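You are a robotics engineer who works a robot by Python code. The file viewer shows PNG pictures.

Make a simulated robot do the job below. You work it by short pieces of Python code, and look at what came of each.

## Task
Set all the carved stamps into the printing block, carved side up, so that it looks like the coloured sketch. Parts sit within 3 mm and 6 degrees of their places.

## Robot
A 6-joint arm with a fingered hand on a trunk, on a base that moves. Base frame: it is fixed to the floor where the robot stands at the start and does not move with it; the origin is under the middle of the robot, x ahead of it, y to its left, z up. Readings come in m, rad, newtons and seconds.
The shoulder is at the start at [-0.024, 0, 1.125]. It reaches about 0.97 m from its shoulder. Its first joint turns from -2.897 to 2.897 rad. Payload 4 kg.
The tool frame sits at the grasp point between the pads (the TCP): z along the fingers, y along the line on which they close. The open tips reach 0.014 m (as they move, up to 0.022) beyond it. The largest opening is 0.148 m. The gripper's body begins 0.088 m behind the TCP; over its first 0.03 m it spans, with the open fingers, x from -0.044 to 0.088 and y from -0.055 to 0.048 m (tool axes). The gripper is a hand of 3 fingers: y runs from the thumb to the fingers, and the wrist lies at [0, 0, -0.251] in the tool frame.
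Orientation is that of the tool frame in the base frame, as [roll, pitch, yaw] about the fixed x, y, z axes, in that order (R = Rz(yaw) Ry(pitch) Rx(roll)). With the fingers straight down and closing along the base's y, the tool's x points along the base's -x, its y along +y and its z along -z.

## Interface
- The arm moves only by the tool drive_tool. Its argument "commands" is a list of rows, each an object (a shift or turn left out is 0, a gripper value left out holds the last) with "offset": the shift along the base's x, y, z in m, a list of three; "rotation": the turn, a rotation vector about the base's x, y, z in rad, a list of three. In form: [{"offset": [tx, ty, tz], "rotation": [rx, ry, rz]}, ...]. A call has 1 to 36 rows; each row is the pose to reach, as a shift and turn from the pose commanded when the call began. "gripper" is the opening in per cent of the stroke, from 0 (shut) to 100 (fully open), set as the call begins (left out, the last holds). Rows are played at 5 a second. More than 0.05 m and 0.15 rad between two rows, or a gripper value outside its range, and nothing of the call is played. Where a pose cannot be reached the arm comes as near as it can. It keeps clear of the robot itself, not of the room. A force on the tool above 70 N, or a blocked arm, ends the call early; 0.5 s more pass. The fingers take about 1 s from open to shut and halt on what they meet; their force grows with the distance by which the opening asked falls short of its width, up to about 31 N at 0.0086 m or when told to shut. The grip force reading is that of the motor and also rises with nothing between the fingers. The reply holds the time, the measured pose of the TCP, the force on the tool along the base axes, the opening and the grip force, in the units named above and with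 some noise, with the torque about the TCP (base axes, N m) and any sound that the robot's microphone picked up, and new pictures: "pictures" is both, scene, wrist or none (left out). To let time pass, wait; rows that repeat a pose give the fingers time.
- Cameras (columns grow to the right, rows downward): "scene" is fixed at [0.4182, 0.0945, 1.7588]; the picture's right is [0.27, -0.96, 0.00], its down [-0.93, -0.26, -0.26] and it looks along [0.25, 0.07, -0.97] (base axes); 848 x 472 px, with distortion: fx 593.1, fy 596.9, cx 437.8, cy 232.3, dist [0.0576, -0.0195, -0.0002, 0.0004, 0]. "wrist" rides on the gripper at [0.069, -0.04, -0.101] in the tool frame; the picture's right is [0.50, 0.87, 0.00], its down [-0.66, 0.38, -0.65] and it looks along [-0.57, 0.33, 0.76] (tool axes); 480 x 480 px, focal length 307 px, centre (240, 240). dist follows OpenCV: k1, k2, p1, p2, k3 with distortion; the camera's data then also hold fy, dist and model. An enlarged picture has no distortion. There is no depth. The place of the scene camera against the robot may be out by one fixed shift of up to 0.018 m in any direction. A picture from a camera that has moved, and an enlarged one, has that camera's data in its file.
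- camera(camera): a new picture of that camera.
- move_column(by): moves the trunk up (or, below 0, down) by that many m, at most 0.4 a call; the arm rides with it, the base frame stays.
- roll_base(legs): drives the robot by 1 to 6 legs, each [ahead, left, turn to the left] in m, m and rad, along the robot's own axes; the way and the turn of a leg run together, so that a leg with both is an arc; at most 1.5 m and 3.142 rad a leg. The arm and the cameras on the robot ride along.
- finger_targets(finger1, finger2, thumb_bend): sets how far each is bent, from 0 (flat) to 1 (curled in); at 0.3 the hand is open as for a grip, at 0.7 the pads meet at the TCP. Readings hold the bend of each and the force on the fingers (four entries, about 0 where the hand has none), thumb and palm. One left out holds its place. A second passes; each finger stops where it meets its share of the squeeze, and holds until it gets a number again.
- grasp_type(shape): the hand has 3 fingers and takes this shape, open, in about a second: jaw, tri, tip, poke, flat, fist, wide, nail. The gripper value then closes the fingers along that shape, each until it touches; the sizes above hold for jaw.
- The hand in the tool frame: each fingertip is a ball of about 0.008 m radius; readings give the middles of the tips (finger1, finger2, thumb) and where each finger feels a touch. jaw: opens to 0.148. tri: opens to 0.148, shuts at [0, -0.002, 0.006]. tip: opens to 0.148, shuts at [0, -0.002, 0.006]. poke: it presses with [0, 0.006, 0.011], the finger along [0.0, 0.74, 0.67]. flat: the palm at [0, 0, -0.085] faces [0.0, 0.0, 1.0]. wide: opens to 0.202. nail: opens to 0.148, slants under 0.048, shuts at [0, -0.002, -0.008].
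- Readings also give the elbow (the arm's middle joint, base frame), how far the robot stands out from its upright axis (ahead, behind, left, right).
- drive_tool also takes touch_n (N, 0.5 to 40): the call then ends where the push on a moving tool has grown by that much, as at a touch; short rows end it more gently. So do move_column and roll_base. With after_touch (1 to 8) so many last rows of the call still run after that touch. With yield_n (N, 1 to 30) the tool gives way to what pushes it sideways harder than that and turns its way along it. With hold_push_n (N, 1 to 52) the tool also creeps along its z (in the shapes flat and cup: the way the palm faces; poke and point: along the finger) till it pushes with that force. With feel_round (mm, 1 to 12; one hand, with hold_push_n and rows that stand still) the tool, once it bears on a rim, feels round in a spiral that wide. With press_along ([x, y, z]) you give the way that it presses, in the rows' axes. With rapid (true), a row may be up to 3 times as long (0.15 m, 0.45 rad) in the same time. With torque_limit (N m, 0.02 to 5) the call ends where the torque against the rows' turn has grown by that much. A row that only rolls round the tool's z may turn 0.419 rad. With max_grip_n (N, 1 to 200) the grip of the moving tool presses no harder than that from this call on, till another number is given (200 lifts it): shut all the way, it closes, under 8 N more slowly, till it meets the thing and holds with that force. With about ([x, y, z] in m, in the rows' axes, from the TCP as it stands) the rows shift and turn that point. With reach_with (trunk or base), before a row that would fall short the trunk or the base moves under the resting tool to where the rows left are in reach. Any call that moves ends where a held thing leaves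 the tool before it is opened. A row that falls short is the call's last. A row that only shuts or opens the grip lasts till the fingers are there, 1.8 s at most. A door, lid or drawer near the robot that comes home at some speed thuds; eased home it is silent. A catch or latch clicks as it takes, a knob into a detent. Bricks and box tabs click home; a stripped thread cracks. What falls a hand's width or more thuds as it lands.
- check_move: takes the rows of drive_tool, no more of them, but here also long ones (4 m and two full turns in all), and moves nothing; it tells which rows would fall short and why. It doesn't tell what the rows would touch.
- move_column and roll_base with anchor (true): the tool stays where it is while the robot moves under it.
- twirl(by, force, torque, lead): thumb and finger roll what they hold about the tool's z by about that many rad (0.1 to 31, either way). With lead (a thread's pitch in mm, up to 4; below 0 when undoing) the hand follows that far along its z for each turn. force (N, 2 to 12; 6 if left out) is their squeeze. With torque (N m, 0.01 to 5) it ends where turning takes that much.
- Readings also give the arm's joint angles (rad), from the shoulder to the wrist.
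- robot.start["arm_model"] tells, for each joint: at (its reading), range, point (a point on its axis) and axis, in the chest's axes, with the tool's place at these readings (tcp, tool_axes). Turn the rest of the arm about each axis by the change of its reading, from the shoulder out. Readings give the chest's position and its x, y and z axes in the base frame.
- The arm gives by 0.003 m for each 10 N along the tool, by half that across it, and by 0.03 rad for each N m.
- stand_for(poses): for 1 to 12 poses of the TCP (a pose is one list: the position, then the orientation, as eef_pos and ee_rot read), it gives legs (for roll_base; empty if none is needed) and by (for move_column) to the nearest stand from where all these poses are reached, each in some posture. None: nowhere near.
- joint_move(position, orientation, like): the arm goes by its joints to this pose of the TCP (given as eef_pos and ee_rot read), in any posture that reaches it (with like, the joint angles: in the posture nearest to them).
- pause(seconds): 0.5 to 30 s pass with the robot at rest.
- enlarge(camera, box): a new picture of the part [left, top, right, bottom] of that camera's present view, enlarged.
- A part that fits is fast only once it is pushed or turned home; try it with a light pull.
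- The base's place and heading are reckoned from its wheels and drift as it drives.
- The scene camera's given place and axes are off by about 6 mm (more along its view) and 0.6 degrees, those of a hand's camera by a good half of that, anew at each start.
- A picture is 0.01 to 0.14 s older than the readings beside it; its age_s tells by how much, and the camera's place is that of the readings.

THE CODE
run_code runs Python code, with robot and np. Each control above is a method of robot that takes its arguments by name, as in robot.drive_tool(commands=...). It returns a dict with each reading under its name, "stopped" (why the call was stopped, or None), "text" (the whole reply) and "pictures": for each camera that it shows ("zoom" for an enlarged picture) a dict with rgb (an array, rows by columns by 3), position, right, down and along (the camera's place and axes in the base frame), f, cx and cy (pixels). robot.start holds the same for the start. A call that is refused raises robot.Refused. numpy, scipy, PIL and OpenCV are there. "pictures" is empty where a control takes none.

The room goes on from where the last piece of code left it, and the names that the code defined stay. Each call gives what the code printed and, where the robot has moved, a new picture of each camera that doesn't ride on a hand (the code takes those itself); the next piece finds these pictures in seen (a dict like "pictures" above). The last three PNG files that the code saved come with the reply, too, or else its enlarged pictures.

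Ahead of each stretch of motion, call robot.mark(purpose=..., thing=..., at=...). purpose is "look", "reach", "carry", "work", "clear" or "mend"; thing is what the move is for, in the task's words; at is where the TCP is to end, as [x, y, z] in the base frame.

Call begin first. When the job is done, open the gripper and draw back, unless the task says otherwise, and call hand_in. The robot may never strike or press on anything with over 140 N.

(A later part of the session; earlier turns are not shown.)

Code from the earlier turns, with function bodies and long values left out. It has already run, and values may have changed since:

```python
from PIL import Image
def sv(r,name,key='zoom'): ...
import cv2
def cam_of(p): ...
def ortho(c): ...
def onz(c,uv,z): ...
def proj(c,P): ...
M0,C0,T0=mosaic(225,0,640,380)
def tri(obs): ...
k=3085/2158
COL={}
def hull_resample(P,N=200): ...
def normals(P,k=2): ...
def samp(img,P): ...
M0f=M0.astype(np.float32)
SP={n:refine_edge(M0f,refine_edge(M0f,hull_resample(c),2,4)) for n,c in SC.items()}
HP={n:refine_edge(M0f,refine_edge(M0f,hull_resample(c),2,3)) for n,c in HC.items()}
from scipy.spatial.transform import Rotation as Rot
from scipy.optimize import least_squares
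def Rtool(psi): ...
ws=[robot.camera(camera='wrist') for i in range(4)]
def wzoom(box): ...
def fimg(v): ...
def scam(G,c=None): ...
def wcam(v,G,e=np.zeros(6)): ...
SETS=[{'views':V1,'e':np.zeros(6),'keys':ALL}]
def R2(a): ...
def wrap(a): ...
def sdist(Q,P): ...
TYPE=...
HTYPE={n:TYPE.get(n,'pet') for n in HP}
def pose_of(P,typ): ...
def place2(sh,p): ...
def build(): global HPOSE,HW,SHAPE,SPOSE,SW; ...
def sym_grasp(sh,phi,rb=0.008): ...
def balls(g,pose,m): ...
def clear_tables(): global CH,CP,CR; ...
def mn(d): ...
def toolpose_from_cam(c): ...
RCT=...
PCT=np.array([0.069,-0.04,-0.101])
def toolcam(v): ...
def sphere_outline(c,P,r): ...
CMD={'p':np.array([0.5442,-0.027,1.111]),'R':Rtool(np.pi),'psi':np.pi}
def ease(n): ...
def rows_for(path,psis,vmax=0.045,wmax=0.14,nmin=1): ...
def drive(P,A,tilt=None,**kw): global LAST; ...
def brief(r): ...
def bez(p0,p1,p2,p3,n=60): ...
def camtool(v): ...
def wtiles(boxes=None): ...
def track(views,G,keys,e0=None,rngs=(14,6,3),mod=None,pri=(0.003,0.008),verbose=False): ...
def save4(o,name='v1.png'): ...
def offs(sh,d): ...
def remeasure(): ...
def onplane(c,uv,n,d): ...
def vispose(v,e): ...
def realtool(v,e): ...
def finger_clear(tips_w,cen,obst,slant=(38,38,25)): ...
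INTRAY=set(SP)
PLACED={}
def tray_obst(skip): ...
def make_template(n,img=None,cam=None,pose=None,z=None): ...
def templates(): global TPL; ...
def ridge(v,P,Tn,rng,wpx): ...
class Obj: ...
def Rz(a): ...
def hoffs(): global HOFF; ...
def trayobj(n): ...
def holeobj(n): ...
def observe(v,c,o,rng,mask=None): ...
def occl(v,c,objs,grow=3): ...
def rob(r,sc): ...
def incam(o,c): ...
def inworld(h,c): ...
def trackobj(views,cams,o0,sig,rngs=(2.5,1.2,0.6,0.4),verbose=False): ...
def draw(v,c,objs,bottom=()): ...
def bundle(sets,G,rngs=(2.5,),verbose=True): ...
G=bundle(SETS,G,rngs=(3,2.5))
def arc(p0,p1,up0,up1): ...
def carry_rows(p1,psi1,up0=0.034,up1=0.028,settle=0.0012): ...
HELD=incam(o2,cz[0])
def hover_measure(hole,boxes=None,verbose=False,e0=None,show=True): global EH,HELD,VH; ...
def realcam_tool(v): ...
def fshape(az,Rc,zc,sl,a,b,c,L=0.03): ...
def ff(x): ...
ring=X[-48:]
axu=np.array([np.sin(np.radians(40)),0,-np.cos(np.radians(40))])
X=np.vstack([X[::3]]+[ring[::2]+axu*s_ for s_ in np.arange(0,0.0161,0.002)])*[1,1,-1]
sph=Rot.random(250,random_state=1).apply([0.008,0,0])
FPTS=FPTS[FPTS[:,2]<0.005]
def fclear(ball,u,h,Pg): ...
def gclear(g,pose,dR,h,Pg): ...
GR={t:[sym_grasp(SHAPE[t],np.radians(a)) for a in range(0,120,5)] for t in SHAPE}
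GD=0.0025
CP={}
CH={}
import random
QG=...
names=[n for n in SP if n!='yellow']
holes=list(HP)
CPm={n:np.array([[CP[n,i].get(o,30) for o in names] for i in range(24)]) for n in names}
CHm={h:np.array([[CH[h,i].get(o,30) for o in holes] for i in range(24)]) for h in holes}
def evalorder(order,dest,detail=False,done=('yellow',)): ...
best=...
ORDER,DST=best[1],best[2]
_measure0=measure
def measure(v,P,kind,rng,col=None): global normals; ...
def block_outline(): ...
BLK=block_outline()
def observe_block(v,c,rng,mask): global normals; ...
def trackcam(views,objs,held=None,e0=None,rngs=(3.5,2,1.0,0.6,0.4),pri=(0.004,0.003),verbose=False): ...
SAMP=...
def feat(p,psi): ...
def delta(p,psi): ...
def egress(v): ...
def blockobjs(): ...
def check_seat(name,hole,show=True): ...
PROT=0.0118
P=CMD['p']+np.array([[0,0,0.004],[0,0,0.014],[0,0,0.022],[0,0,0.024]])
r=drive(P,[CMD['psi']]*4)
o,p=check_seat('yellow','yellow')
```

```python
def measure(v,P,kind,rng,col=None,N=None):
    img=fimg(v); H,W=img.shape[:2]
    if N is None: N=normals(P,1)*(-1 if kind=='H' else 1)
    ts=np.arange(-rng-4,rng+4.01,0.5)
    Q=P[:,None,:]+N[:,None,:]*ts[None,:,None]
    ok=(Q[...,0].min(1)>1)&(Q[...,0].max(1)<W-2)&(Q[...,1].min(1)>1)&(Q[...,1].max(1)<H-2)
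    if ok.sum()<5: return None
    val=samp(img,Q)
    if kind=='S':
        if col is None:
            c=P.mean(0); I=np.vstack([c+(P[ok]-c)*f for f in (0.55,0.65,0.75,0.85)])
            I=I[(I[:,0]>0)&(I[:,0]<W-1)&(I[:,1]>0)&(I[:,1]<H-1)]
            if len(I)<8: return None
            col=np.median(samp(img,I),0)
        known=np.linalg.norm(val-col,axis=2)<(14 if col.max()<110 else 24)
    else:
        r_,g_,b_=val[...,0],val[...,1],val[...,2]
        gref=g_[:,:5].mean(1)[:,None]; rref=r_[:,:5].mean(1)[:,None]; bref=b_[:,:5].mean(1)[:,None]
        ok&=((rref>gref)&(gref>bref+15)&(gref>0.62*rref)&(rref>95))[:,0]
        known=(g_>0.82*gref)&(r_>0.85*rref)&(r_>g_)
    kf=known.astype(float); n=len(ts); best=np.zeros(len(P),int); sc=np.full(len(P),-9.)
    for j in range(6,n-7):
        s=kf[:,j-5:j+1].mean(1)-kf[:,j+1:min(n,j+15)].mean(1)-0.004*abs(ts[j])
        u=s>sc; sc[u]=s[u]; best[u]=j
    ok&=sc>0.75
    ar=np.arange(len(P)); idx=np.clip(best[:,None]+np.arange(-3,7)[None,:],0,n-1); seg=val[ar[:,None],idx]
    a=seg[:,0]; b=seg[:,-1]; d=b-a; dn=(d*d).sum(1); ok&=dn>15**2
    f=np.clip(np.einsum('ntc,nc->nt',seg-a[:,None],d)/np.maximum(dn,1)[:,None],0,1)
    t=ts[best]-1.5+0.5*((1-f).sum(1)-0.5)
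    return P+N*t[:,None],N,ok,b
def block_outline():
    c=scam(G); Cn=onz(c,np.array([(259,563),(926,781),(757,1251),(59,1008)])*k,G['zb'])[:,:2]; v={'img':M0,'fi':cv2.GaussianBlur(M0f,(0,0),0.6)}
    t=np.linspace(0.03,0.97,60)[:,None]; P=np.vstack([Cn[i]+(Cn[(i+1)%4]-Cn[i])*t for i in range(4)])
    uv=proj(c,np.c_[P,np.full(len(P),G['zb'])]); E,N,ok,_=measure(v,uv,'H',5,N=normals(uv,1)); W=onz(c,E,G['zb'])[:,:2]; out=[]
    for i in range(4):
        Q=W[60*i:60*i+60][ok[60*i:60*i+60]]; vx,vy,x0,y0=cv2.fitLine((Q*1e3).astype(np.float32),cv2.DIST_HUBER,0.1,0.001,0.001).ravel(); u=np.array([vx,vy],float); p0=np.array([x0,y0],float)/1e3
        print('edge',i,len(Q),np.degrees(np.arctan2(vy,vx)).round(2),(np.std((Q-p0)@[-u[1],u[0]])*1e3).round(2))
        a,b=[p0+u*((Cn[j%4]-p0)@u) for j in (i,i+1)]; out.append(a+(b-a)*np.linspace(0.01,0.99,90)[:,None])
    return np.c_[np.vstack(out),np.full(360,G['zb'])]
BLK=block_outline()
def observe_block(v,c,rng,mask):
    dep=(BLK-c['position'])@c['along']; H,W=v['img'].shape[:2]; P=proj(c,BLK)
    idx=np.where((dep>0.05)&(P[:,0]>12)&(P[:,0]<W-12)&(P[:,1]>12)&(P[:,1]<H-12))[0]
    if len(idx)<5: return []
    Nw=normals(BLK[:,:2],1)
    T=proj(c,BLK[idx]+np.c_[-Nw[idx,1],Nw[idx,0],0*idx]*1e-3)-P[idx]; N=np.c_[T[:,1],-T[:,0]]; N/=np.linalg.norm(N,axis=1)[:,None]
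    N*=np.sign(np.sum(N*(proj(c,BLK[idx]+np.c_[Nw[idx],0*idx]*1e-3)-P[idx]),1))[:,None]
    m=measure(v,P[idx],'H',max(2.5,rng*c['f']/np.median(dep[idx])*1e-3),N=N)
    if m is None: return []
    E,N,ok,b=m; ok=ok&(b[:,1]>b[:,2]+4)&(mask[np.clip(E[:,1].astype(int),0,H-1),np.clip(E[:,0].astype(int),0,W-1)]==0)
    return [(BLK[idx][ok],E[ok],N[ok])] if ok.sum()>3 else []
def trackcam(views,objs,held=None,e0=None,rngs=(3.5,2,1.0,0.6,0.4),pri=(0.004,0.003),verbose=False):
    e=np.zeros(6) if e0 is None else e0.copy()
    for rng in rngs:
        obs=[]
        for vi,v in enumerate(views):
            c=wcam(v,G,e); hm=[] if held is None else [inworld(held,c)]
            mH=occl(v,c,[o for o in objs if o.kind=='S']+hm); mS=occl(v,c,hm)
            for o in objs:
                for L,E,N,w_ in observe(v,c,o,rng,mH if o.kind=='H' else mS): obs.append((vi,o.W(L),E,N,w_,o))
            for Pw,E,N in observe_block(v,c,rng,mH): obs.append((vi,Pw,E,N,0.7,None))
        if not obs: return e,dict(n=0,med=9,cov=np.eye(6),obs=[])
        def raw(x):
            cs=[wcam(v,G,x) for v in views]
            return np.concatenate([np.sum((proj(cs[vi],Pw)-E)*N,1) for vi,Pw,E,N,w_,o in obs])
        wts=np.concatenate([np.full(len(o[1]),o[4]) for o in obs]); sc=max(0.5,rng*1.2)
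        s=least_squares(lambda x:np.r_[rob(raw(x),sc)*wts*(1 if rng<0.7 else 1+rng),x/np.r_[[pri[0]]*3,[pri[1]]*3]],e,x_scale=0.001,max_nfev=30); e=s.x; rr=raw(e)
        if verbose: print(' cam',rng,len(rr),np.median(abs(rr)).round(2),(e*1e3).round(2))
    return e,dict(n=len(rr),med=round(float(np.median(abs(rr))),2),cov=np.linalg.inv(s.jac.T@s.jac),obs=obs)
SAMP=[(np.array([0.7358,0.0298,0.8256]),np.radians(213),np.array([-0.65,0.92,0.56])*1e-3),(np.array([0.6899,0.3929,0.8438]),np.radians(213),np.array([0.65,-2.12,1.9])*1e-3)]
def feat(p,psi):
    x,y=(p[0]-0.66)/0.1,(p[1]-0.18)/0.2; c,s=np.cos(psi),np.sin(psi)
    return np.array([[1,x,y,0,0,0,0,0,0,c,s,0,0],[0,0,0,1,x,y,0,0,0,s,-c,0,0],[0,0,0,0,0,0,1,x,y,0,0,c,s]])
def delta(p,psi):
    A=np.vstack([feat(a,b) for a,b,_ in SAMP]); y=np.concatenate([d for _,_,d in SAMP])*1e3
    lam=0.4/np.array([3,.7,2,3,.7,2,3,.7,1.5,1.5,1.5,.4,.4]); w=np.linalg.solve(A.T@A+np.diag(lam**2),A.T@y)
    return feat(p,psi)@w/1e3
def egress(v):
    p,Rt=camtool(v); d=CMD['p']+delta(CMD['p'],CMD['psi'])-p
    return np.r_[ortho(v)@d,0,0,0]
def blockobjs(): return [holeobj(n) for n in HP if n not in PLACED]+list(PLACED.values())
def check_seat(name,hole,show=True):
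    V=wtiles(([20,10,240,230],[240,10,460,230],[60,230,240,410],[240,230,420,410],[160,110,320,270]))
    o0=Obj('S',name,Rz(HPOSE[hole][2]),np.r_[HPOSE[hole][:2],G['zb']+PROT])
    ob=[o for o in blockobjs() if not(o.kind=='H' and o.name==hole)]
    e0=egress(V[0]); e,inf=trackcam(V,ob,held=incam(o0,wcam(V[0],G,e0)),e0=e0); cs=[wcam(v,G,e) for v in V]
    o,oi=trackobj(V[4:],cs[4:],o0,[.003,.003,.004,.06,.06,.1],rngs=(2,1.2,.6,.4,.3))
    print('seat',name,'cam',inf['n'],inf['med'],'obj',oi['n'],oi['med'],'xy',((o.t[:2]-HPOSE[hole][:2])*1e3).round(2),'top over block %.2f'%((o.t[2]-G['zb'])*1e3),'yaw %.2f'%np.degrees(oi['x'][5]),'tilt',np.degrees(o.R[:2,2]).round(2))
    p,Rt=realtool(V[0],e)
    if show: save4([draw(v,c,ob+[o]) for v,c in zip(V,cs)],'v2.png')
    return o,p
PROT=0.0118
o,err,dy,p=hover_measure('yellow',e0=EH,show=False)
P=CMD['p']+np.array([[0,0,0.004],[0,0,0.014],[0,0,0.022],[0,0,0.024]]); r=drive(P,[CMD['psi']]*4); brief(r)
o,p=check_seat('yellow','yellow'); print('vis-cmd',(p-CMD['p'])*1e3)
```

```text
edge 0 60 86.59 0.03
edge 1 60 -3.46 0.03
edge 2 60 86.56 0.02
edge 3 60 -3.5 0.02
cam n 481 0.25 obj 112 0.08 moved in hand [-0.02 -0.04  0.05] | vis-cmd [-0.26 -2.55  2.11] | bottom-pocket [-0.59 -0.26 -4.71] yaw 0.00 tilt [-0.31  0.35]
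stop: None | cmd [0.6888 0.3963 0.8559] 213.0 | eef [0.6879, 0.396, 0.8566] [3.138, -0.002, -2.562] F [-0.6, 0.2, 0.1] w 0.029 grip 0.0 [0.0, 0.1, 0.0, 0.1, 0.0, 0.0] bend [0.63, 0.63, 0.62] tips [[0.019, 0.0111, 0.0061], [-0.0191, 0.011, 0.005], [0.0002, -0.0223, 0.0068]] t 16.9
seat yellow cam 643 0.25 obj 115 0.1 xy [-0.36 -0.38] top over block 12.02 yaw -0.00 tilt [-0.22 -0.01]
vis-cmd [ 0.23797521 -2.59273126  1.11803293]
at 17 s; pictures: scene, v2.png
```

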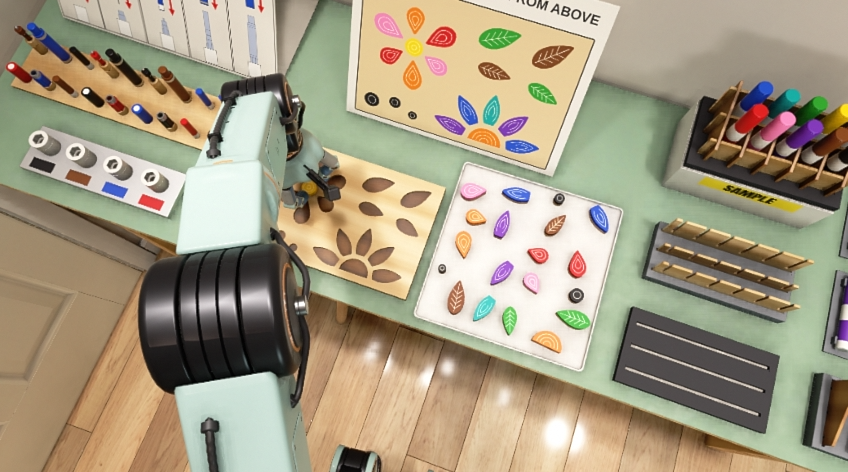

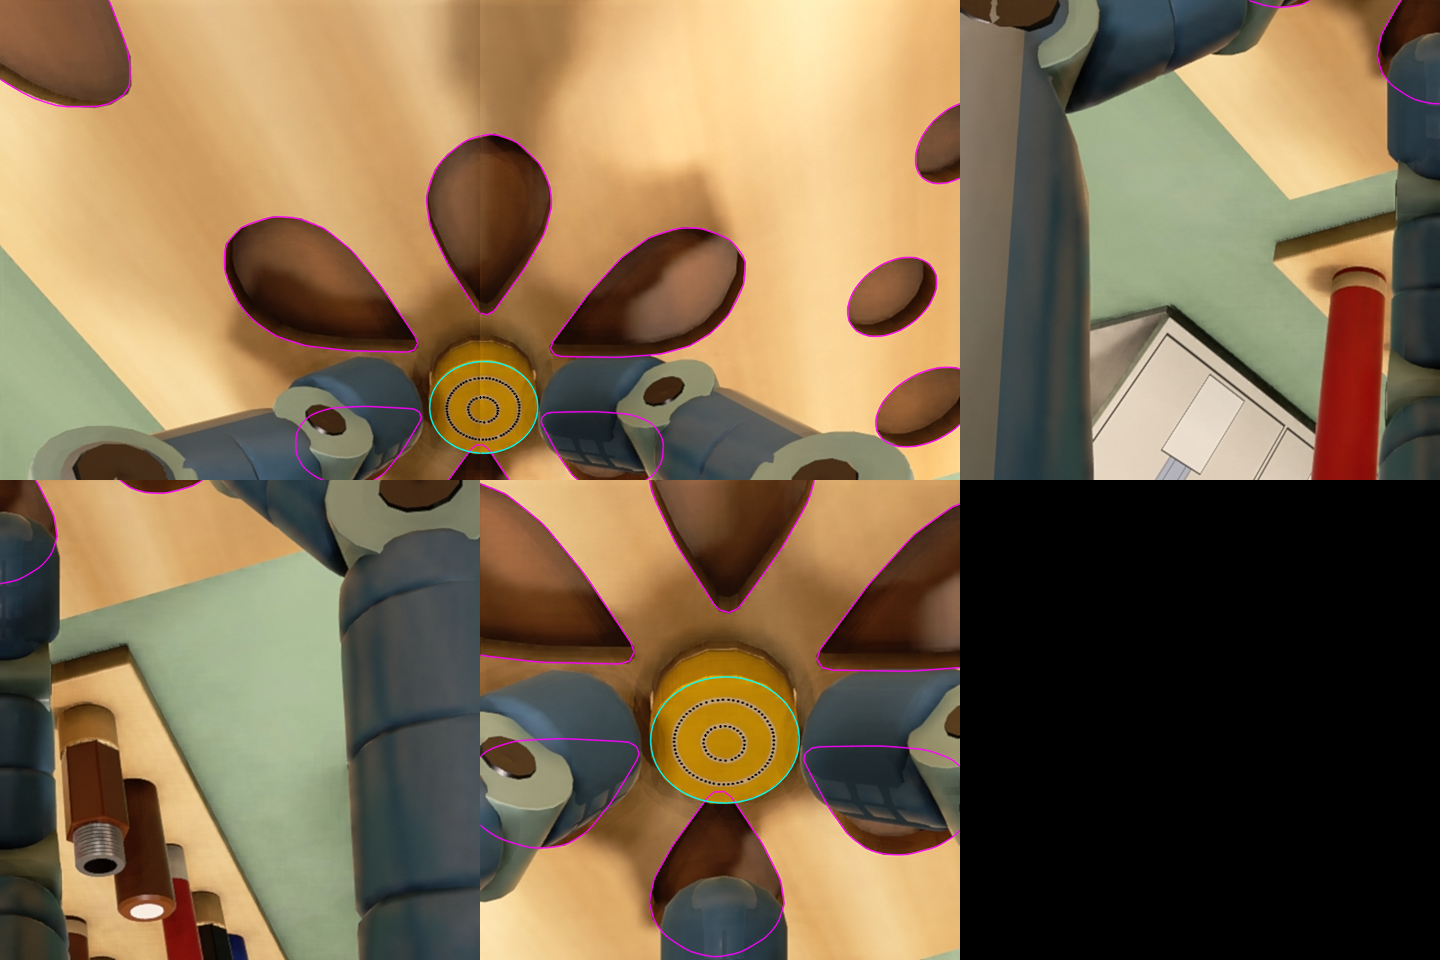

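```python
PROT=0.012; PLACED['yellow']=o
GC=np.array([-0.0007,0.0011,0])     # where a held thing's middle comes to lie, tool frame
def j7(p,psi): return -1.6+np.arctan2(p[1]-0.136,p[0]-0.135)*1.09+(np.pi-psi)
def visible_score(hole,hc,psi):
    Rw=Rtool(psi); c={'position':np.r_[hc,G['zb']+0.023]+Rw@PCT,'right':Rw@RCT[0],'down':Rw@RCT[1],'along':Rw@RCT[2],'f':307.3,'cx':240,'cy':240}
    Pw=np.vstack([o.W(o.out) for o in blockobjs() if o.name!=hole and np.linalg.norm(o.t[:2]-hc)<0.13]+[BLK[::3]]); Pw=Pw[(Pw-c['position'])@c['along']>0.05]; uv=proj(c,Pw)
    return int(((uv[:,0]>25)&(uv[:,0]<455)&(uv[:,1]>15)&(uv[:,1]<175)).sum())
def plan(n,hole,phi,shift=(0,0),pick=None):
    g=sym_grasp(SHAPE[TYPE[n]],np.radians(phi)); g['c']=g['c']+np.array(shift); sp=SPOSE[n]; hp=HPOSE[hole]
    c0=place2(g['c'][None],sp)[0]; c1=place2(g['c'][None],hp)[0]; opts=[]
    dl=wrap(hp[2]-sp[2])
    for m in range(-4,7):
        ps=sp[2]+np.radians(phi+30+120*m)
        for d in ([0] if TYPE[n][0]=='c' else [dl,dl-2*np.pi,dl+2*np.pi]):
            if abs(j7(c0,ps))<2.85 and abs(j7(c1,ps+d))<2.85 and abs(d)<4.0:
                vs=visible_score(hole,c1,ps+d); opts.append((max(abs(ps-CMD['psi']),1.2)+max(abs(d),1.2)+3*max(0,1-vs/110),ps,d,vs))
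    opts.sort(); print([(round(a,2),round(np.degrees(b)),round(np.degrees(c)),v) for a,b,c,v in opts])
    _,ps,d,vs=opts[pick or 0]
    return dict(n=n,hole=hole,g=g,psi0=ps,psi1=ps+d,c0=c0,c1=c1,w=2*(g['R']-0.008))
THING={'yellow':'yellow disc stamp','brownS':'small brown leaf stamp','brownL':'large brown leaf stamp','greenS':'small green leaf stamp','greenL':'large green leaf stamp','blackS':'small black dot stamp','blackM':'middle black dot stamp','blackL':'large black dot stamp','pinkS':'small pink petal stamp','pinkL':'large pink petal stamp','redS':'small red petal stamp','redL':'large red petal stamp','orangeS':'small orange petal stamp','orangeL':'large orange petal stamp','blue1':'blue petal stamp','blue2':'blue petal stamp','purple1':'purple petal stamp','purple2':'purple petal stamp','teal':'teal petal stamp','half':'orange half disc stamp'}
def fl(a): return [float(x) for x in a]
def pct(w): return float(np.clip(w/0.148*100,0,100))
PB=([20,10,240,230],[240,10,460,230],[60,230,240,410],[240,230,420,410])
def tray_measure(J,pre=True,show=True):
    """camera against the tray's stamps, then the wanted stamp itself"""
    n=J['n']; V=wtiles(PB); e0=egress(V[0]); full=dict(V[0],f=307.3,cx=240,cy=240)
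    o0=trayobj(n)
    if not pre:
        p=CMD['p']+J['dl']; gw=place2(J['g']['c'][None],SPOSE[n])[0]; o0.t[:2]+=(p+Rtool(CMD['psi'])@GC)[:2]-gw
    ob=[trayobj(x) for x in INTRAY if x!=n or pre]+blockobjs()
    if not pre: e0=np.r_[ortho(V[0])@(CMD['p']+J['dl']-camtool(V[0])[0]),J['e'][3:]]
    e,inf=trackcam(V,ob,e0=e0,held=None if pre else incam(o0,wcam(V[0],G,e0)),rngs=(3.5,2,1.5,1,.6,.4) if pre else (1.5,1,.6,.4))
    uv=proj(wcam(full,G,e),o0.prism()[:len(o0.out)]); mid=(uv.min(0)+uv.max(0))/2; h=max(45,(uv.max(0)-uv.min(0)).max()/2+14)
    V.append(wzoom([mid[0]-h,mid[1]-h,mid[0]+h,mid[1]+h])); cs=[wcam(v,G,e) for v in V]
    o,oi=trackobj(V[4:],cs[4:],o0,[.004,.004,.002,.02,.02,.15],rngs=(1.5,1.5,1.0,.6,.4,.3))
    p,Rt=realtool(V[0],e); J['e']=e; J['V']=V
    print('tray cam',inf['n'],inf['med'],'obj',oi['n'],oi['med'],'stamp vs model',((o.t-trayobj(n).t)*1e3).round(2),'yaw %.2f'%np.degrees(wrap(o.yaw()-SPOSE[n][2])),'tilt',np.degrees(o.R[:2,2]).round(2),'| vis-cmd',((p-CMD['p'])*1e3).round(2),'pred',(delta(CMD['p'],CMD['psi'])*1e3).round(2),'yaw-cmd %.2f'%np.degrees(wrap(np.arctan2(Rt[1,0],Rt[0,0])-CMD['psi'])))
    if show: save4([draw(v,c,ob+[o],[o]) for v,c in zip(V,cs)],'v1.png')
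    return o,p,Rt,cs[0],inf
def reach(J,up=0.019,margin=0.0055):
    ps=J['psi0']; T=np.r_[J['c0'],G['zs']+up]-Rtool(ps)@GC; p1=T-delta(T,ps); p0=CMD['p']
    robot.mark(purpose='reach',thing=THING[J['n']],at=fl(np.r_[T[:2],G['zs']+0.003]))
    top=max(p0[2],p1[2]+0.012); b=p1+[0,0,0.010]
    path=bez(p0,np.r_[p0[:2]+(b-p0)[:2]*0.08,top+0.025],np.r_[b[:2],top+0.025],b,80)
    s=np.r_[0,np.cumsum(np.linalg.norm(np.diff(path[:,:2],axis=0),axis=1))]; s/=s[-1]
    P,A=rows_for(path,CMD['psi']+(ps-CMD['psi'])*s)
    P=np.vstack([P,p1+[0,0,0.003],p1+[0,0,0.0005],p1]); A=np.r_[A,ps,ps,ps]
    r=drive(P,A,gripper=pct(J['w']+margin)); brief(r)
    o,p,Rt,c,inf=tray_measure(J); J['o'],J['p'],J['Rt']=o,p,Rt; J['dl']=p-CMD['p']
    if inf['n']>150 and inf['med']<0.5: SAMP.append((CMD['p'].copy(),CMD['psi'],p-CMD['p']))
def grasp(J,up=0.003,squeeze=0.004,close=True):
    o,p,Rt=J['o'],J['p'],J['Rt']; circ=TYPE[J['n']][0]=='c'
    dps=0 if circ else wrap(o.yaw()+J['g']['phi']+np.radians(30)-np.arctan2(Rt[1,0],Rt[0,0])+np.pi/3)%(2*np.pi/3)-np.pi/3
    T=o.W(np.r_[J['g']['c'],0])+[0,0,up]-Rtool(CMD['psi']+dps)@GC; d=T-p; print('descent',(d*1e3).round(2),'turn %.2f'%np.degrees(dps))
    assert np.linalg.norm(d[:2])<0.005 and abs(dps)<0.1
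    P=CMD['p']+np.array([d*[1,1,0.25],d*[1,1,0.6],d*[1,1,0.9],d]); r=drive(P,[CMD['psi']+dps]*4,touch_n=4); brief(r)
    if r['stopped'] or max(r['finger forces'])>1.0: print('CONTACT',r.get('touch')); return False
    return shut(J,squeeze) if close else True
def shut(J,squeeze=0.004):
    global HELD
    r=drive([CMD['p']],[CMD['psi']],gripper=pct(J['w']-squeeze),max_grip_n=12); brief(r); print('touch',r.get('touch'))
    o,p,Rt,c,inf=tray_measure(J,pre=False); HELD=incam(o,c); J['o'],J['p'],J['Rt']=o,p,Rt
    print('grasp middle in tool',(Rt.T@(o.W(np.r_[J['g']['c'],0])-p)*1e3).round(2))
    return True
J=plan('brownS','brownS',50); reach(J)
```

```text
[(2.4, 168, -67, 296), (np.float64(4.07), 48, -67, 193)]
stop: None | cmd [ 0.7341 -0.0099  0.8425] 168.44 | eef [0.7328, -0.0113, 0.8422] [-3.137, 0.001, 2.94] F [0.0, -0.4, -1.1] w 0.0326 grip 0.1 [0.0, 0.0, 0.0, 0.0, 0.0, 0.0] bend [0.62, 0.62, 0.61] tips [[0.0202, 0.0122, 0.0067], [-0.0202, 0.012, 0.0061], [0.0007, -0.0241, 0.0055]] t 20.1
tray cam 506 0.12 obj 5 0.4 stamp vs model [0.45 1.32 0.11] yaw -1.21 tilt [0.01 0.01] | vis-cmd [-1.87  0.61  1.32] pred [-0.82  1.24  0.43] yaw-cmd 0.00
at 20 s; pictures: scene, v1.png
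```

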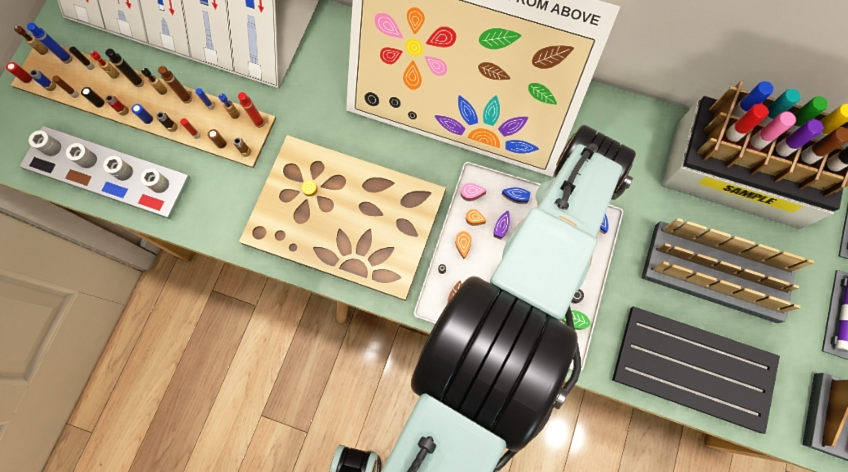

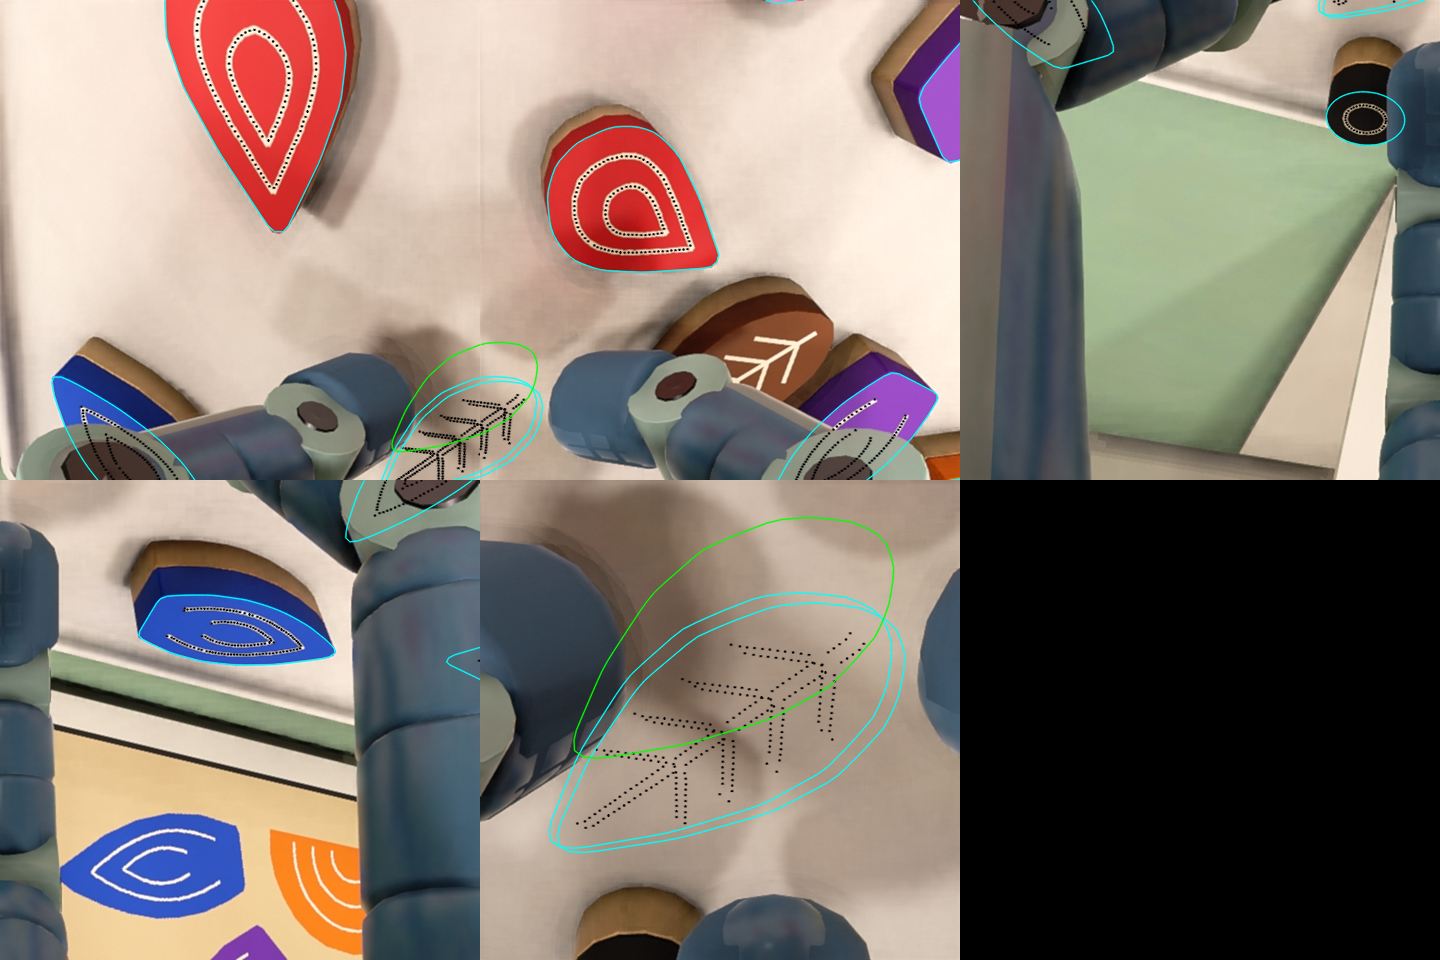

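```python
print(LAST['text'])
e=J['e']; Vb=[wzoom([290,100,430,240])]; cb=[wcam(v,G,e) for v in Vb]
w=robot.camera(camera='wrist'); sv(w,'w1.png','wrist')
c1=wcam(J['V'][1],G,e)
a=onz(c1,[(816-480,333),(725-480,385)],G['zs']); print(a)
u=(a[1]-a[0])[:2]; u/=np.linalg.norm(u); th=np.arctan2(u[1],u[0]); tp=TPL['brownS'][0]; x0=tp[abs(tp[:,1])<0.0005][:,0].min(); print(x0)
o0=Obj('S','brownS',Rz(th),np.r_[a[0,:2]-u*(x0-0.0006),G['zs']])
o,oi=trackobj(Vb,cb,o0,[.004,.004,.001,.01,.01,.15],rngs=(1.5,1.5,1.0,.6,.4,.3),verbose=True); print(o.t,np.degrees(o.yaw()),'was',SPOSE['brownS'][:2],np.degrees(SPOSE['brownS'][2]))
Image.fromarray(draw(Vb[0],cb[0],[o,trayobj('purple1')],[o])).resize((960,960)).save('v1.png')
p=robot.enlarge(camera='scene',box=[400,150,683,380])['pictures']['zoom']; v=cam_of(p); v['img']=p['rgb']
Image.fromarray(draw(v,scam(G,v),[trayobj(n) for n in INTRAY])).save('v2.png')
```

```text
time_s: 20.1
eef_pos: [0.7328, -0.0113, 0.8422]
ee_rot: [-3.137, 0.001, 2.94]
contact_force: [0.0, -0.4, -1.1]
torque: [0.01, 0.0, 0.02]
width: 0.0326
finger_force: 0.1
shape: jaw
bend: [0.62, 0.62, 0.61]
finger forces: [0.0, 0.0, 0.0, 0.0, 0.0, 0.0]
fingertips: [[0.0202, 0.0122, 0.0067], [-0.0202, 0.012, 0.0061], [0.0007, -0.0241, 0.0055]]
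joint angles: [0.241, 0.867, 0.0, 1.309, 0.038, 0.836, -1.632]
elbow: [0.4602, 0.0636, 1.2953]
joints allow a turn about the tool's z of: [4.538, -1.222]
trunk travel left (down, up): [-0.275, 0.042]
robot x, y, heading: [0.1595, 0.1365, 0.001]
stands out: [0.639, 0.278, 0.346, 0.26]
chest position: [0.1039, 0.1356, 1.1295]
chest axes: [[0.9912, -0.0001, -0.1323], [0.0001, 1.0, 0.0], [0.1323, -0.0001, 0.9912]]
[[0.69292755 0.04710081 0.8239674 ]
 [0.70879129 0.03653335 0.8239674 ]]
-0.016632540170650464
 obj 1.5 46 0.12 [-0.13  0.64  0.03] [-0.  -0.   2.1]
 obj 1.5 54 0.11 [-0.14  0.63  0.03] [-0.    0.    2.08]
 obj 1.0 53 0.1 [-0.14  0.63  0.04] [-0.    0.    2.12]
 obj 0.6 53 0.09 [-0.15  0.63  0.04] [-0.01 -0.    2.16]
 obj 0.4 49 0.09 [-0.15  0.62  0.05] [-0.   -0.01  2.15]
 obj 0.3 49 0.09 [-0.15  0.62  0.05] [-0.   -0.01  2.15]
[0.70711964 0.03816337 0.82402185] -31.51662449943523 was [ 0.73890703 -0.01203663] -31.559611729907566
at 20 s; pictures: w1.png, v1.png, v2.png
```

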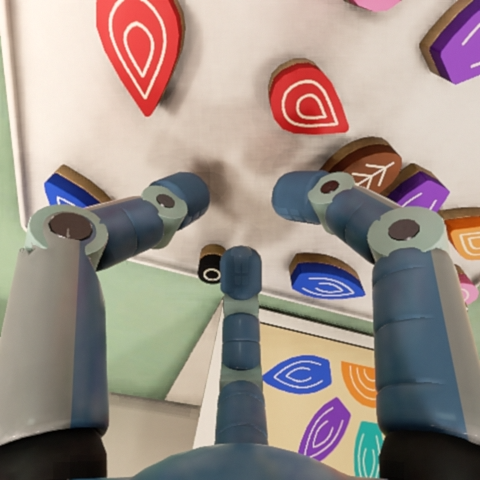

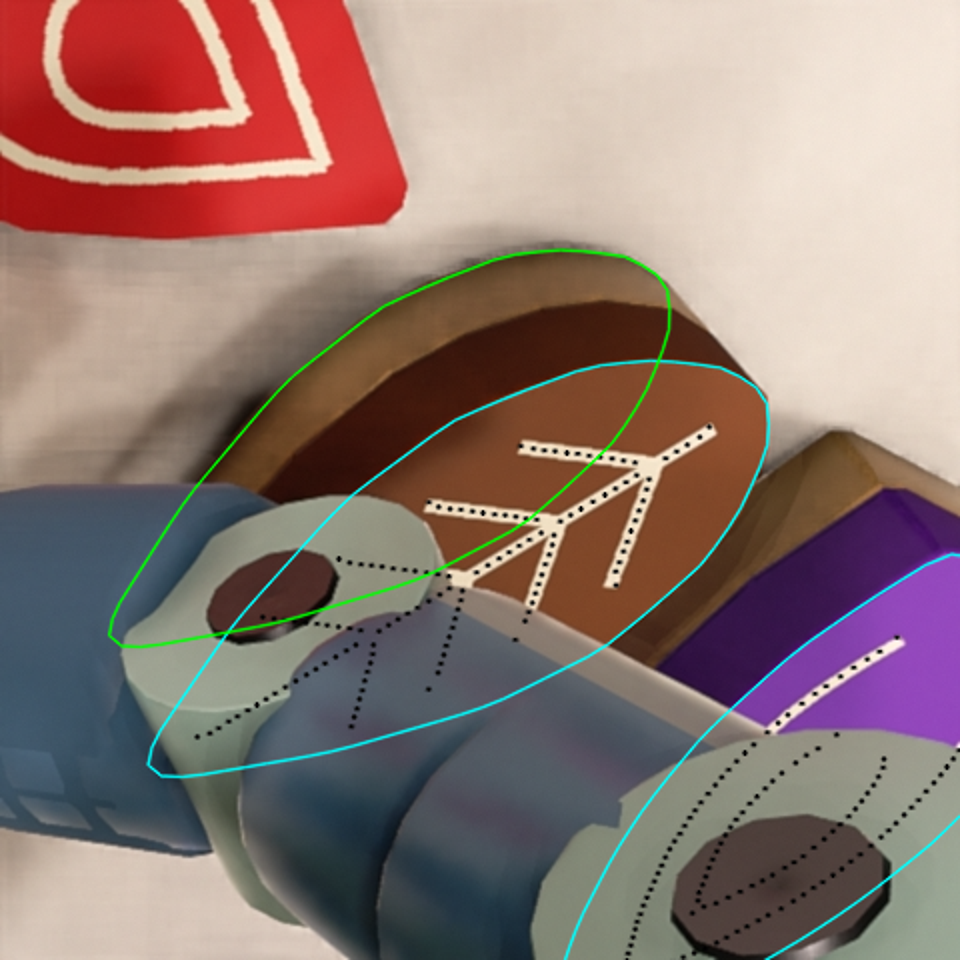

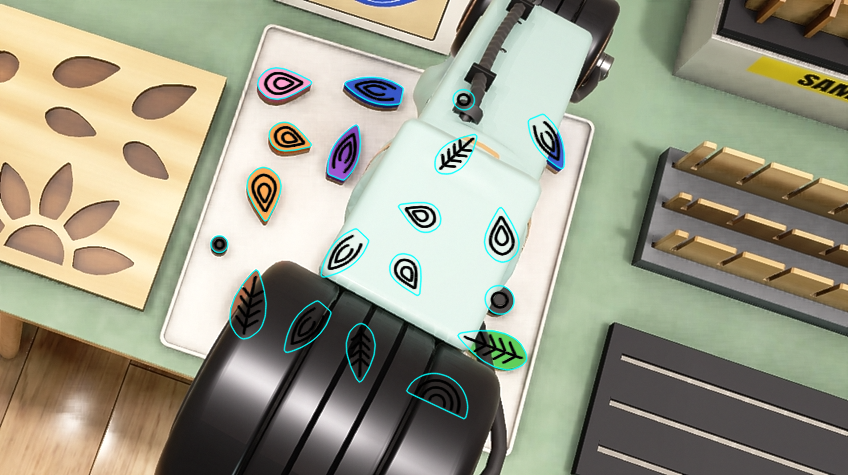

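```python
SPOSE['brownS']=np.r_[o.t[:2],o.yaw()]
def retable():
    global CP,CPm
    for n in INTRAY:
        for i,g in enumerate(GR[TYPE[n]]):
            CP[n,i]={o:gclear(g,SPOSE[n],0.0025,-GD,place2(SHAPE[TYPE[o]],SPOSE[o])) for o in INTRAY if o!=n and np.linalg.norm(SPOSE[o][:2]-SPOSE[n][:2])<0.08}
    CPm={n:np.array([[CP[n,i].get(o,30) for o in names] for i in range(24)]) for n in names}
retable()
print(' '*12,' '.join('%3d'%a for a in range(0,120,5)))
for n in ('brownS','purple1','redS','blackM','blue1'): print('pick %-8s'%n,' '.join('%3.0f'%mn(CP[n,i]) for i in range(24)))
def anneal(first=None,iters=14000):
    best=(1e9,); rest=[n for n in names if n in INTRAY]
    for pa in (('P1','P4'),('P4','P1')):
      for ba in (('P2','P5'),('P5','P2')):
        dest={n:n for n in names}; dest.update(purple1=pa[0],purple2=pa[1],blue1=ba[0],blue2=ba[1],teal='P3')
        if any(dest[n] in PLACED for n in rest): continue
        random.seed(2); hd=[first] if first else []; cur=[n for n in rest if n!=first]; ev=lambda x:evalorder(hd+x,dest,done=tuple(PLACED)); cc=ev(cur); bb=(cc,cur[:]); m=len(cur)
        for it in range(iters):
            Tm=3*(1-it/iters)**3+0.005; nw=cur[:]; x=nw.pop(random.randrange(m)); nw.insert(random.randrange(m),x); c=ev(nw)
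            if c<cc or random.random()<np.exp((cc-c)/Tm): cur,cc=nw,c
            if cc<bb[0]: bb=(cc,cur[:])
        print(pa,ba,round(bb[0],2))
        if bb[0]<best[0]: best=(bb[0],hd+bb[1],dest)
    for x in evalorder(best[1],best[2],True,done=tuple(PLACED)): print(*x)
    return best[1],best[2]
ORDER,DST=anneal('brownS')
```

```text
0   5  10  15  20  25  30  35  40  45  50  55  60  65  70  75  80  85  90  95 100 105 110 115
pick brownS   -10 -10 -10 -10 -10  -9  -7  -6  -6  -5  -4  -2  -3  -5  -6  -8  -9  -9 -10 -10 -10 -10 -10 -10
pick purple1  -10 -10 -10 -10 -11 -10 -10 -10 -11 -10  -9  -7  -5  -4  -3  -4  -5  -5  -6  -6  -9 -10 -10 -10
pick redS      -7  -4  -1   3   6   9  11  10  10  10   8   6   4   2   0  -1  -2  -4  -5  -7  -9 -10 -10  -9
pick blackM    17  19  20  20  20  19  19  20  21  22  23  25  23  21  19  18  17  16  15  15  15  15  16  16
pick blue1      2   2   3   7  12  13   9   5   3   1  -1  -1  -1  -1  -0   1   3   3   4   3   3   2   2   3
('P1', 'P4') ('P2', 'P5') 37.85
('P1', 'P4') ('P5', 'P2') 37.08
('P4', 'P1') ('P2', 'P5') 37.11
('P4', 'P1') ('P5', 'P2') 39.08
brownS brownS 55 -2.3 30.0 4 6.04
brownL brownL 75 8.9 15.8 5 0.19
pinkS pinkS 55 8.4 11.4 4 0.0
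redL redL 85 5.3 3.7 9 0.52
greenS greenS 50 4.2 9.7 2 0.0
blackS blackS 0 13.7 30.0 1 0.0
blackL blackL 0 4.3 26.2 1 0.0
orangeS orangeS 85 2.7 -1.0 12 2.85
purple1 P1 60 23.3 30.0 1 0.0
teal P3 60 3.6 20.9 1 0.0
pinkL pinkL 75 29.6 1.4 7 0.31
redS redS 85 20.5 -0.9 12 2.73
blue1 P5 60 15.5 21.0 1 0.0
half half 60 7.0 5.0 2 0.0
orangeL orangeL 60 30.0 -2.5 2 3.81
blackM blackM 40 20.6 2.8 2 0.0
greenL greenL 60 30.0 7.1 2 0.0
purple2 P4 0 30.0 -5.0 12 10.24
blue2 P2 0 30.0 -5.0 12 10.24
at 20 s; pictures: none, as the robot has not moved
```

```python
for i in (9,10,11,12,13): print(i*5,{k_:round(v,1) for k_,v in CP['brownS',i].items() if v<8})
def plot(objs,fingers,cen,name='v2.png',sc=9000):
    im=np.full((900,900,3),255,np.uint8); f=lambda Q:(np.c_[450-(Q[:,1]-cen[1])*sc,450-(Q[:,0]-cen[0])*sc]*16).astype(np.int32)
    for Pg,col in objs: cv2.fillPoly(im,[f(Pg)],tuple(int(x) for x in col),cv2.LINE_AA,4)
    for ball,u,h in fingers:
        F=FPTS[FPTS[:,2]<-h]; Q=F[:,:2][cv2.convexHull((F[:,:2]*1e3).astype(np.float32),returnPoints=False)[:,0]]
        cv2.polylines(im,[f(ball+Q@np.array([u,[-u[1],u[0]]]))],True,(0,0,0),1,cv2.LINE_AA,4); cv2.circle(im,tuple(f(ball[None])[0]),int(0.008*sc*16),(120,120,120),1,cv2.LINE_AA,4)
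    Image.fromarray(im).save(name)
res=[]; sp=SPOSE['brownS']; own=place2(SHAPE['leafS'],sp); obs_=[place2(SHAPE[TYPE[o]],SPOSE[o]) for o in ('purple1','redS','purple2','blue1')]
for phi in (50,52.5,55,57.5,60):
    g=sym_grasp(SHAPE['leafS'],np.radians(phi))
    for dR in (0.0015,0.002,0.0025):
        for sx in np.arange(-0.002,0.0021,0.001):
            for sy in np.arange(-0.002,0.0021,0.001):
                g2=dict(g,c=g['c']+[sx,sy]); B=balls(g2,sp,dR)[3:]; co=sdist(B,own)[0].min()*1e3-8
                if co<0.6: continue
                res.append((round(min(gclear(g2,sp,dR,-0.002,Pg) for Pg in obs_),2),round(co,2),phi,dR,round(sx,4),round(sy,4)))
res.sort(key=lambda r:-min(r[0]+0.8,r[1])); print(res[:8])
_,_,phi,dR,sx,sy=res[0]; g=sym_grasp(SHAPE['leafS'],np.radians(phi)); g['c']=g['c']+[sx,sy]; B=balls(g,sp,dR)[3:]
plot([(place2(SHAPE[TYPE[o]],SPOSE[o]),COL[o]) for o in INTRAY],[(b,R2(sp[2])@u,-0.002) for b,u in zip(B,g['U'])],sp[:2],sc=7000)
```

```text
45 {'purple1': 1.4, 'redS': -5.0}
50 {'purple1': 0.9, 'redS': -3.8}
55 {'purple1': -1.3, 'redS': -2.3}
60 {'purple1': -3.2, 'redS': -0.7}
65 {'purple2': 6.9, 'purple1': -4.9, 'redS': 1.2}
[(-0.11, np.float64(0.67), 52.5, 0.0025, np.float64(0.002), np.float64(0.002)), (-0.26, np.float64(0.64), 50, 0.0025, np.float64(0.002), np.float64(0.002)), (-0.36, np.float64(0.9), 52.5, 0.0025, np.float64(0.002), np.float64(0.001)), (-0.43, np.float64(0.77), 55, 0.0025, np.float64(0.002), np.float64(0.001)), (-0.5, np.float64(0.66), 60, 0.0025, np.float64(0.002), np.float64(-0.002)), (-0.72, np.float64(1.01), 52.5, 0.002, np.float64(0.001), np.float64(0.001)), (-0.82, np.float64(1.01), 55, 0.002, np.float64(0.001), np.float64(0.0)), (-0.97, np.float64(1.5), 52.5, 0.0025, np.float64(0.001), np.float64(0.001))]
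at 20 s; pictures: v2.png
```

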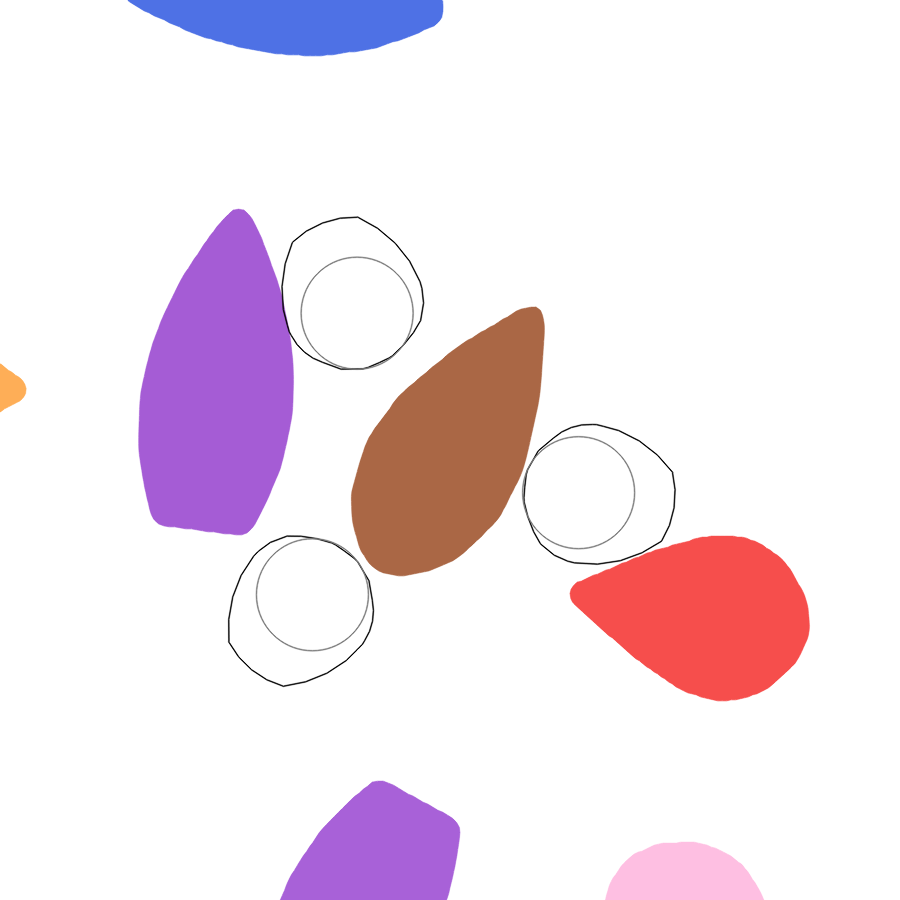

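```python
ORDER,DST=anneal('redS')
print({phi:{k_:round(v,1) for k_,v in CP['brownS',phi//5].items() if v<8} for phi in (35,40,45,50)})
```

```text
('P1', 'P4') ('P2', 'P5') 33.12
('P1', 'P4') ('P5', 'P2') 34.02
('P4', 'P1') ('P2', 'P5') 32.38
('P4', 'P1') ('P5', 'P2') 34.38
redS redS 55 6.0 11.5 4 0.0
orangeL orangeL 75 7.7 1.4 7 0.32
blackM blackM 0 17.4 8.7 1 0.0
purple2 P1 60 10.7 30.0 1 0.0
brownL brownL 75 8.9 30.0 5 0.19
pinkS pinkS 85 19.3 -0.9 12 2.75
blackS blackS 0 30.0 7.1 1 0.0
greenS greenS 50 4.2 9.9 2 0.0
redL redL 85 5.3 3.7 9 0.52
blue2 P5 60 30.0 30.0 1 0.0
teal P3 60 30.0 20.9 1 0.0
orangeS orangeS 85 2.7 -1.0 12 2.85
pinkL pinkL 60 29.8 -2.6 2 3.91
blackL blackL 0 4.3 4.1 1 0.0
brownS brownS 45 1.4 6.6 5 1.22
half half 60 7.0 5.0 2 0.0
greenL greenL 60 30.0 7.1 2 0.0
blue1 P2 0 4.0 -5.0 12 10.24
purple1 P4 0 30.0 -5.0 12 10.24
{35: {'purple1': -4.0, 'redS': -6.3}, 40: {'purple1': -1.4, 'redS': -5.8}, 45: {'purple1': 1.4, 'redS': -5.0}, 50: {'purple1': 0.9, 'redS': -3.8}}
at 20 s; pictures: none, as the robot has not moved
```

```python
J=plan('redS','redS',55); reach(J)
```

```text
[(np.float64(4.14), 165, -139, 91), (np.float64(6.01), 45, 221, 289), (np.float64(8.24), -75, 221, 105)]
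stop: None | cmd [ 0.6838 -0.0024  0.8419] 165.4 | eef [0.6823, -0.0018, 0.8418] [3.136, 0.001, 2.885] F [-0.4, 0.0, -1.4] w 0.0297 grip 0.1 [0.0, 0.0, 0.1, 0.0, 0.0, 0.0] bend [0.62, 0.62, 0.62] tips [[0.0206, 0.0113, 0.0058], [-0.02, 0.0103, 0.0061], [-0.0004, -0.0237, 0.0055]] t 21.3
tray cam 1094 0.13 obj 122 0.14 stamp vs model [-0.13  0.01  0.23] yaw -0.06 tilt [-0.07  0.04] | vis-cmd [-2.39  1.88  1.11] pred [-1.77  0.58  1.05] yaw-cmd -0.05
at 21 s; pictures: scene, v1.png
```

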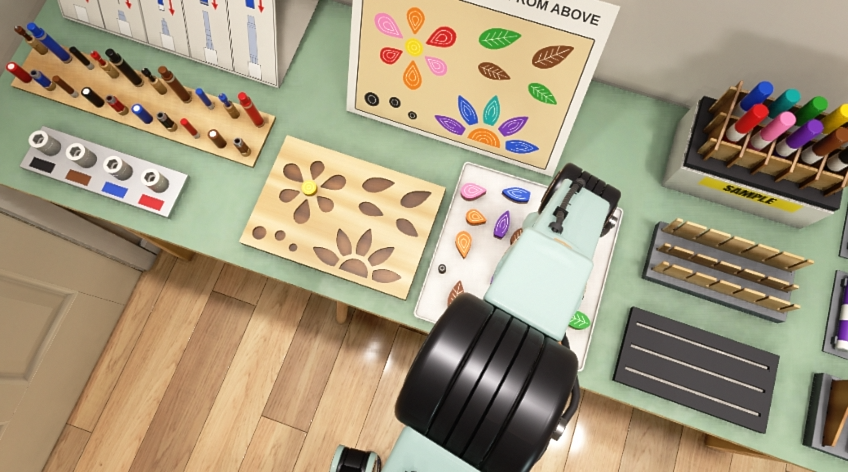

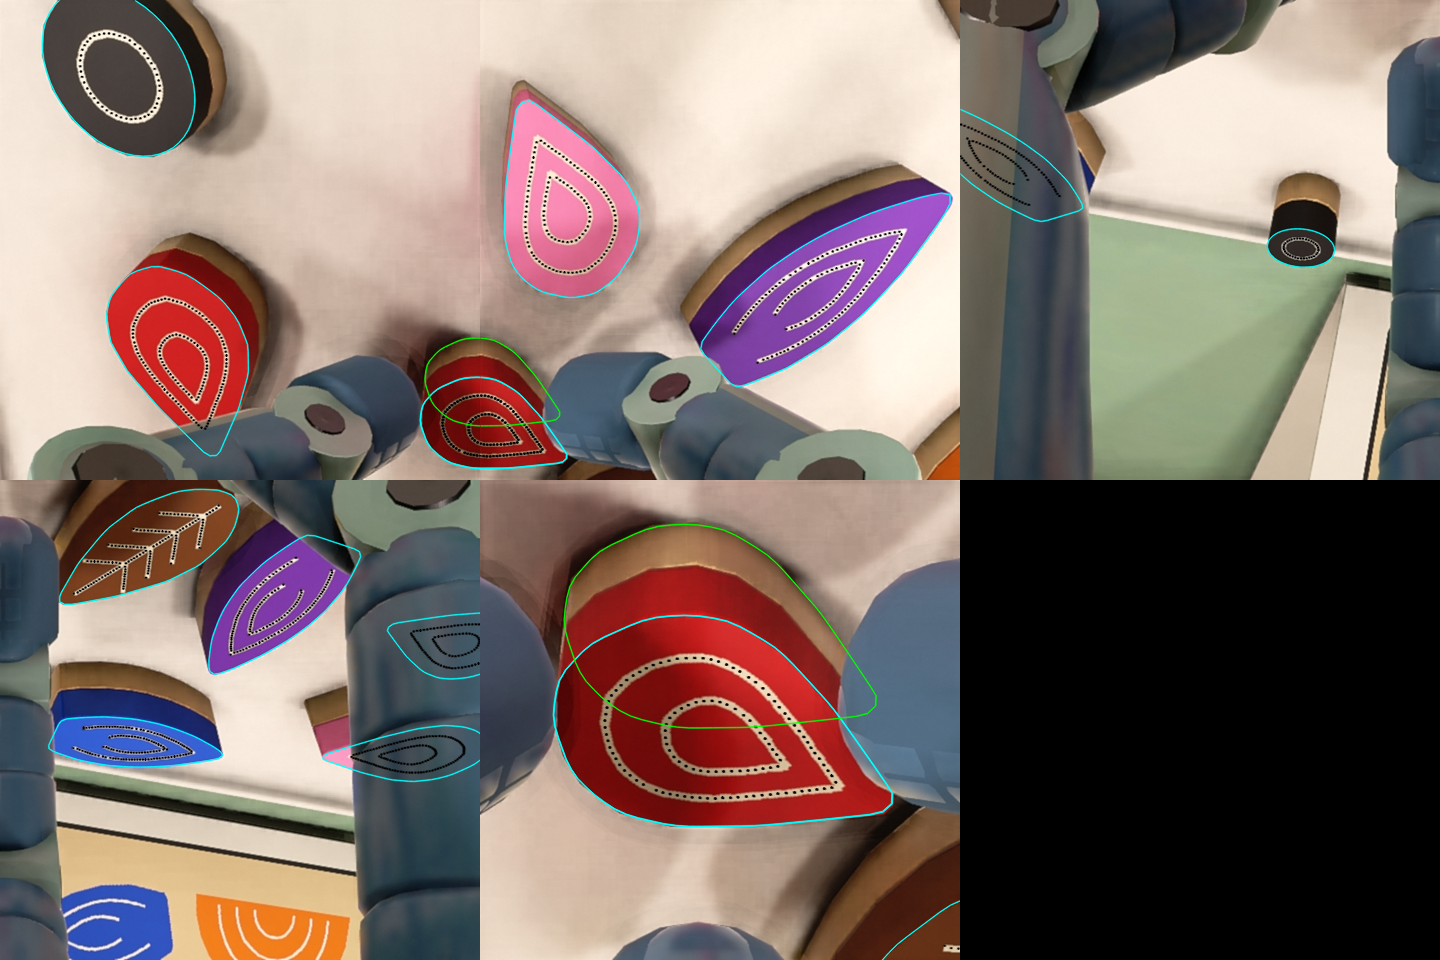

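```python
cw1=wcam(cam_of(ws[0]['pictures']['wrist']),G,SETS[0]['e'])
SK=np.array([tri([(scam(G),np.array(a)*k),(cw1,b)])[0] for a,b in (((544,450),(327,307)),((1345,705),(183,247)),((1547,170),(126,392)))]); print(SK.round(3))
SKN=np.cross(SK[1]-SK[0],SK[2]-SK[1]); SKN/=np.linalg.norm(SKN); SKN*=-np.sign(SKN[0]); print(SKN)
ok=grasp(J)
```

```text
[[0.86  0.376 0.797]
 [0.829 0.026 0.822]
 [0.949 0.019 1.02 ]]
[-0.84880561  0.11098412  0.51692511]
descent [  0.5   -1.3  -15.82] turn -0.01
stop: None | cmd [ 0.6843 -0.0037  0.8261] 165.39 | eef [0.6826, -0.0042, 0.826] [3.136, 0.001, 2.885] F [0.0, -0.5, 0.4] w 0.0298 grip 0.1 [0.0, 0.1, 0.0, 0.0, 0.0, 0.0] bend [0.62, 0.62, 0.62] tips [[0.0206, 0.0113, 0.0058], [-0.02, 0.0103, 0.0061], [-0.0004, -0.0237, 0.0055]] t 22.5
stop: None | cmd [ 0.6843 -0.0037  0.8261] 165.39 | eef [0.6827, -0.0043, 0.8261] [3.136, 0.001, 2.885] F [-0.6, 0.1, 0.4] w 0.0252 grip 12.5 [8.8, 9.3, 0.0, 0.0, 8.6, 0.0] bend [0.66, 0.65, 0.63] tips [[0.0152, 0.0085, 0.0051], [-0.0154, 0.0088, 0.0055], [-0.0002, -0.018, 0.0041]] t 23.6
touch [[0.0097, 0.0061, 0.0047], [-0.0111, 0.0057, 0.0044], [-0.0016, -0.013, 0.0055]]
tray cam 851 0.13 obj 96 0.15 stamp vs model [ 0.75 -0.77  1.19] yaw -0.00 tilt [-0.22  0.48] | vis-cmd [-1.96  1.46  1.1 ] pred [-2.17  1.41  1.08] yaw-cmd -0.03
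grasp middle in tool [-1.22  0.86  2.01]
at 24 s; pictures: scene, v1.png
```

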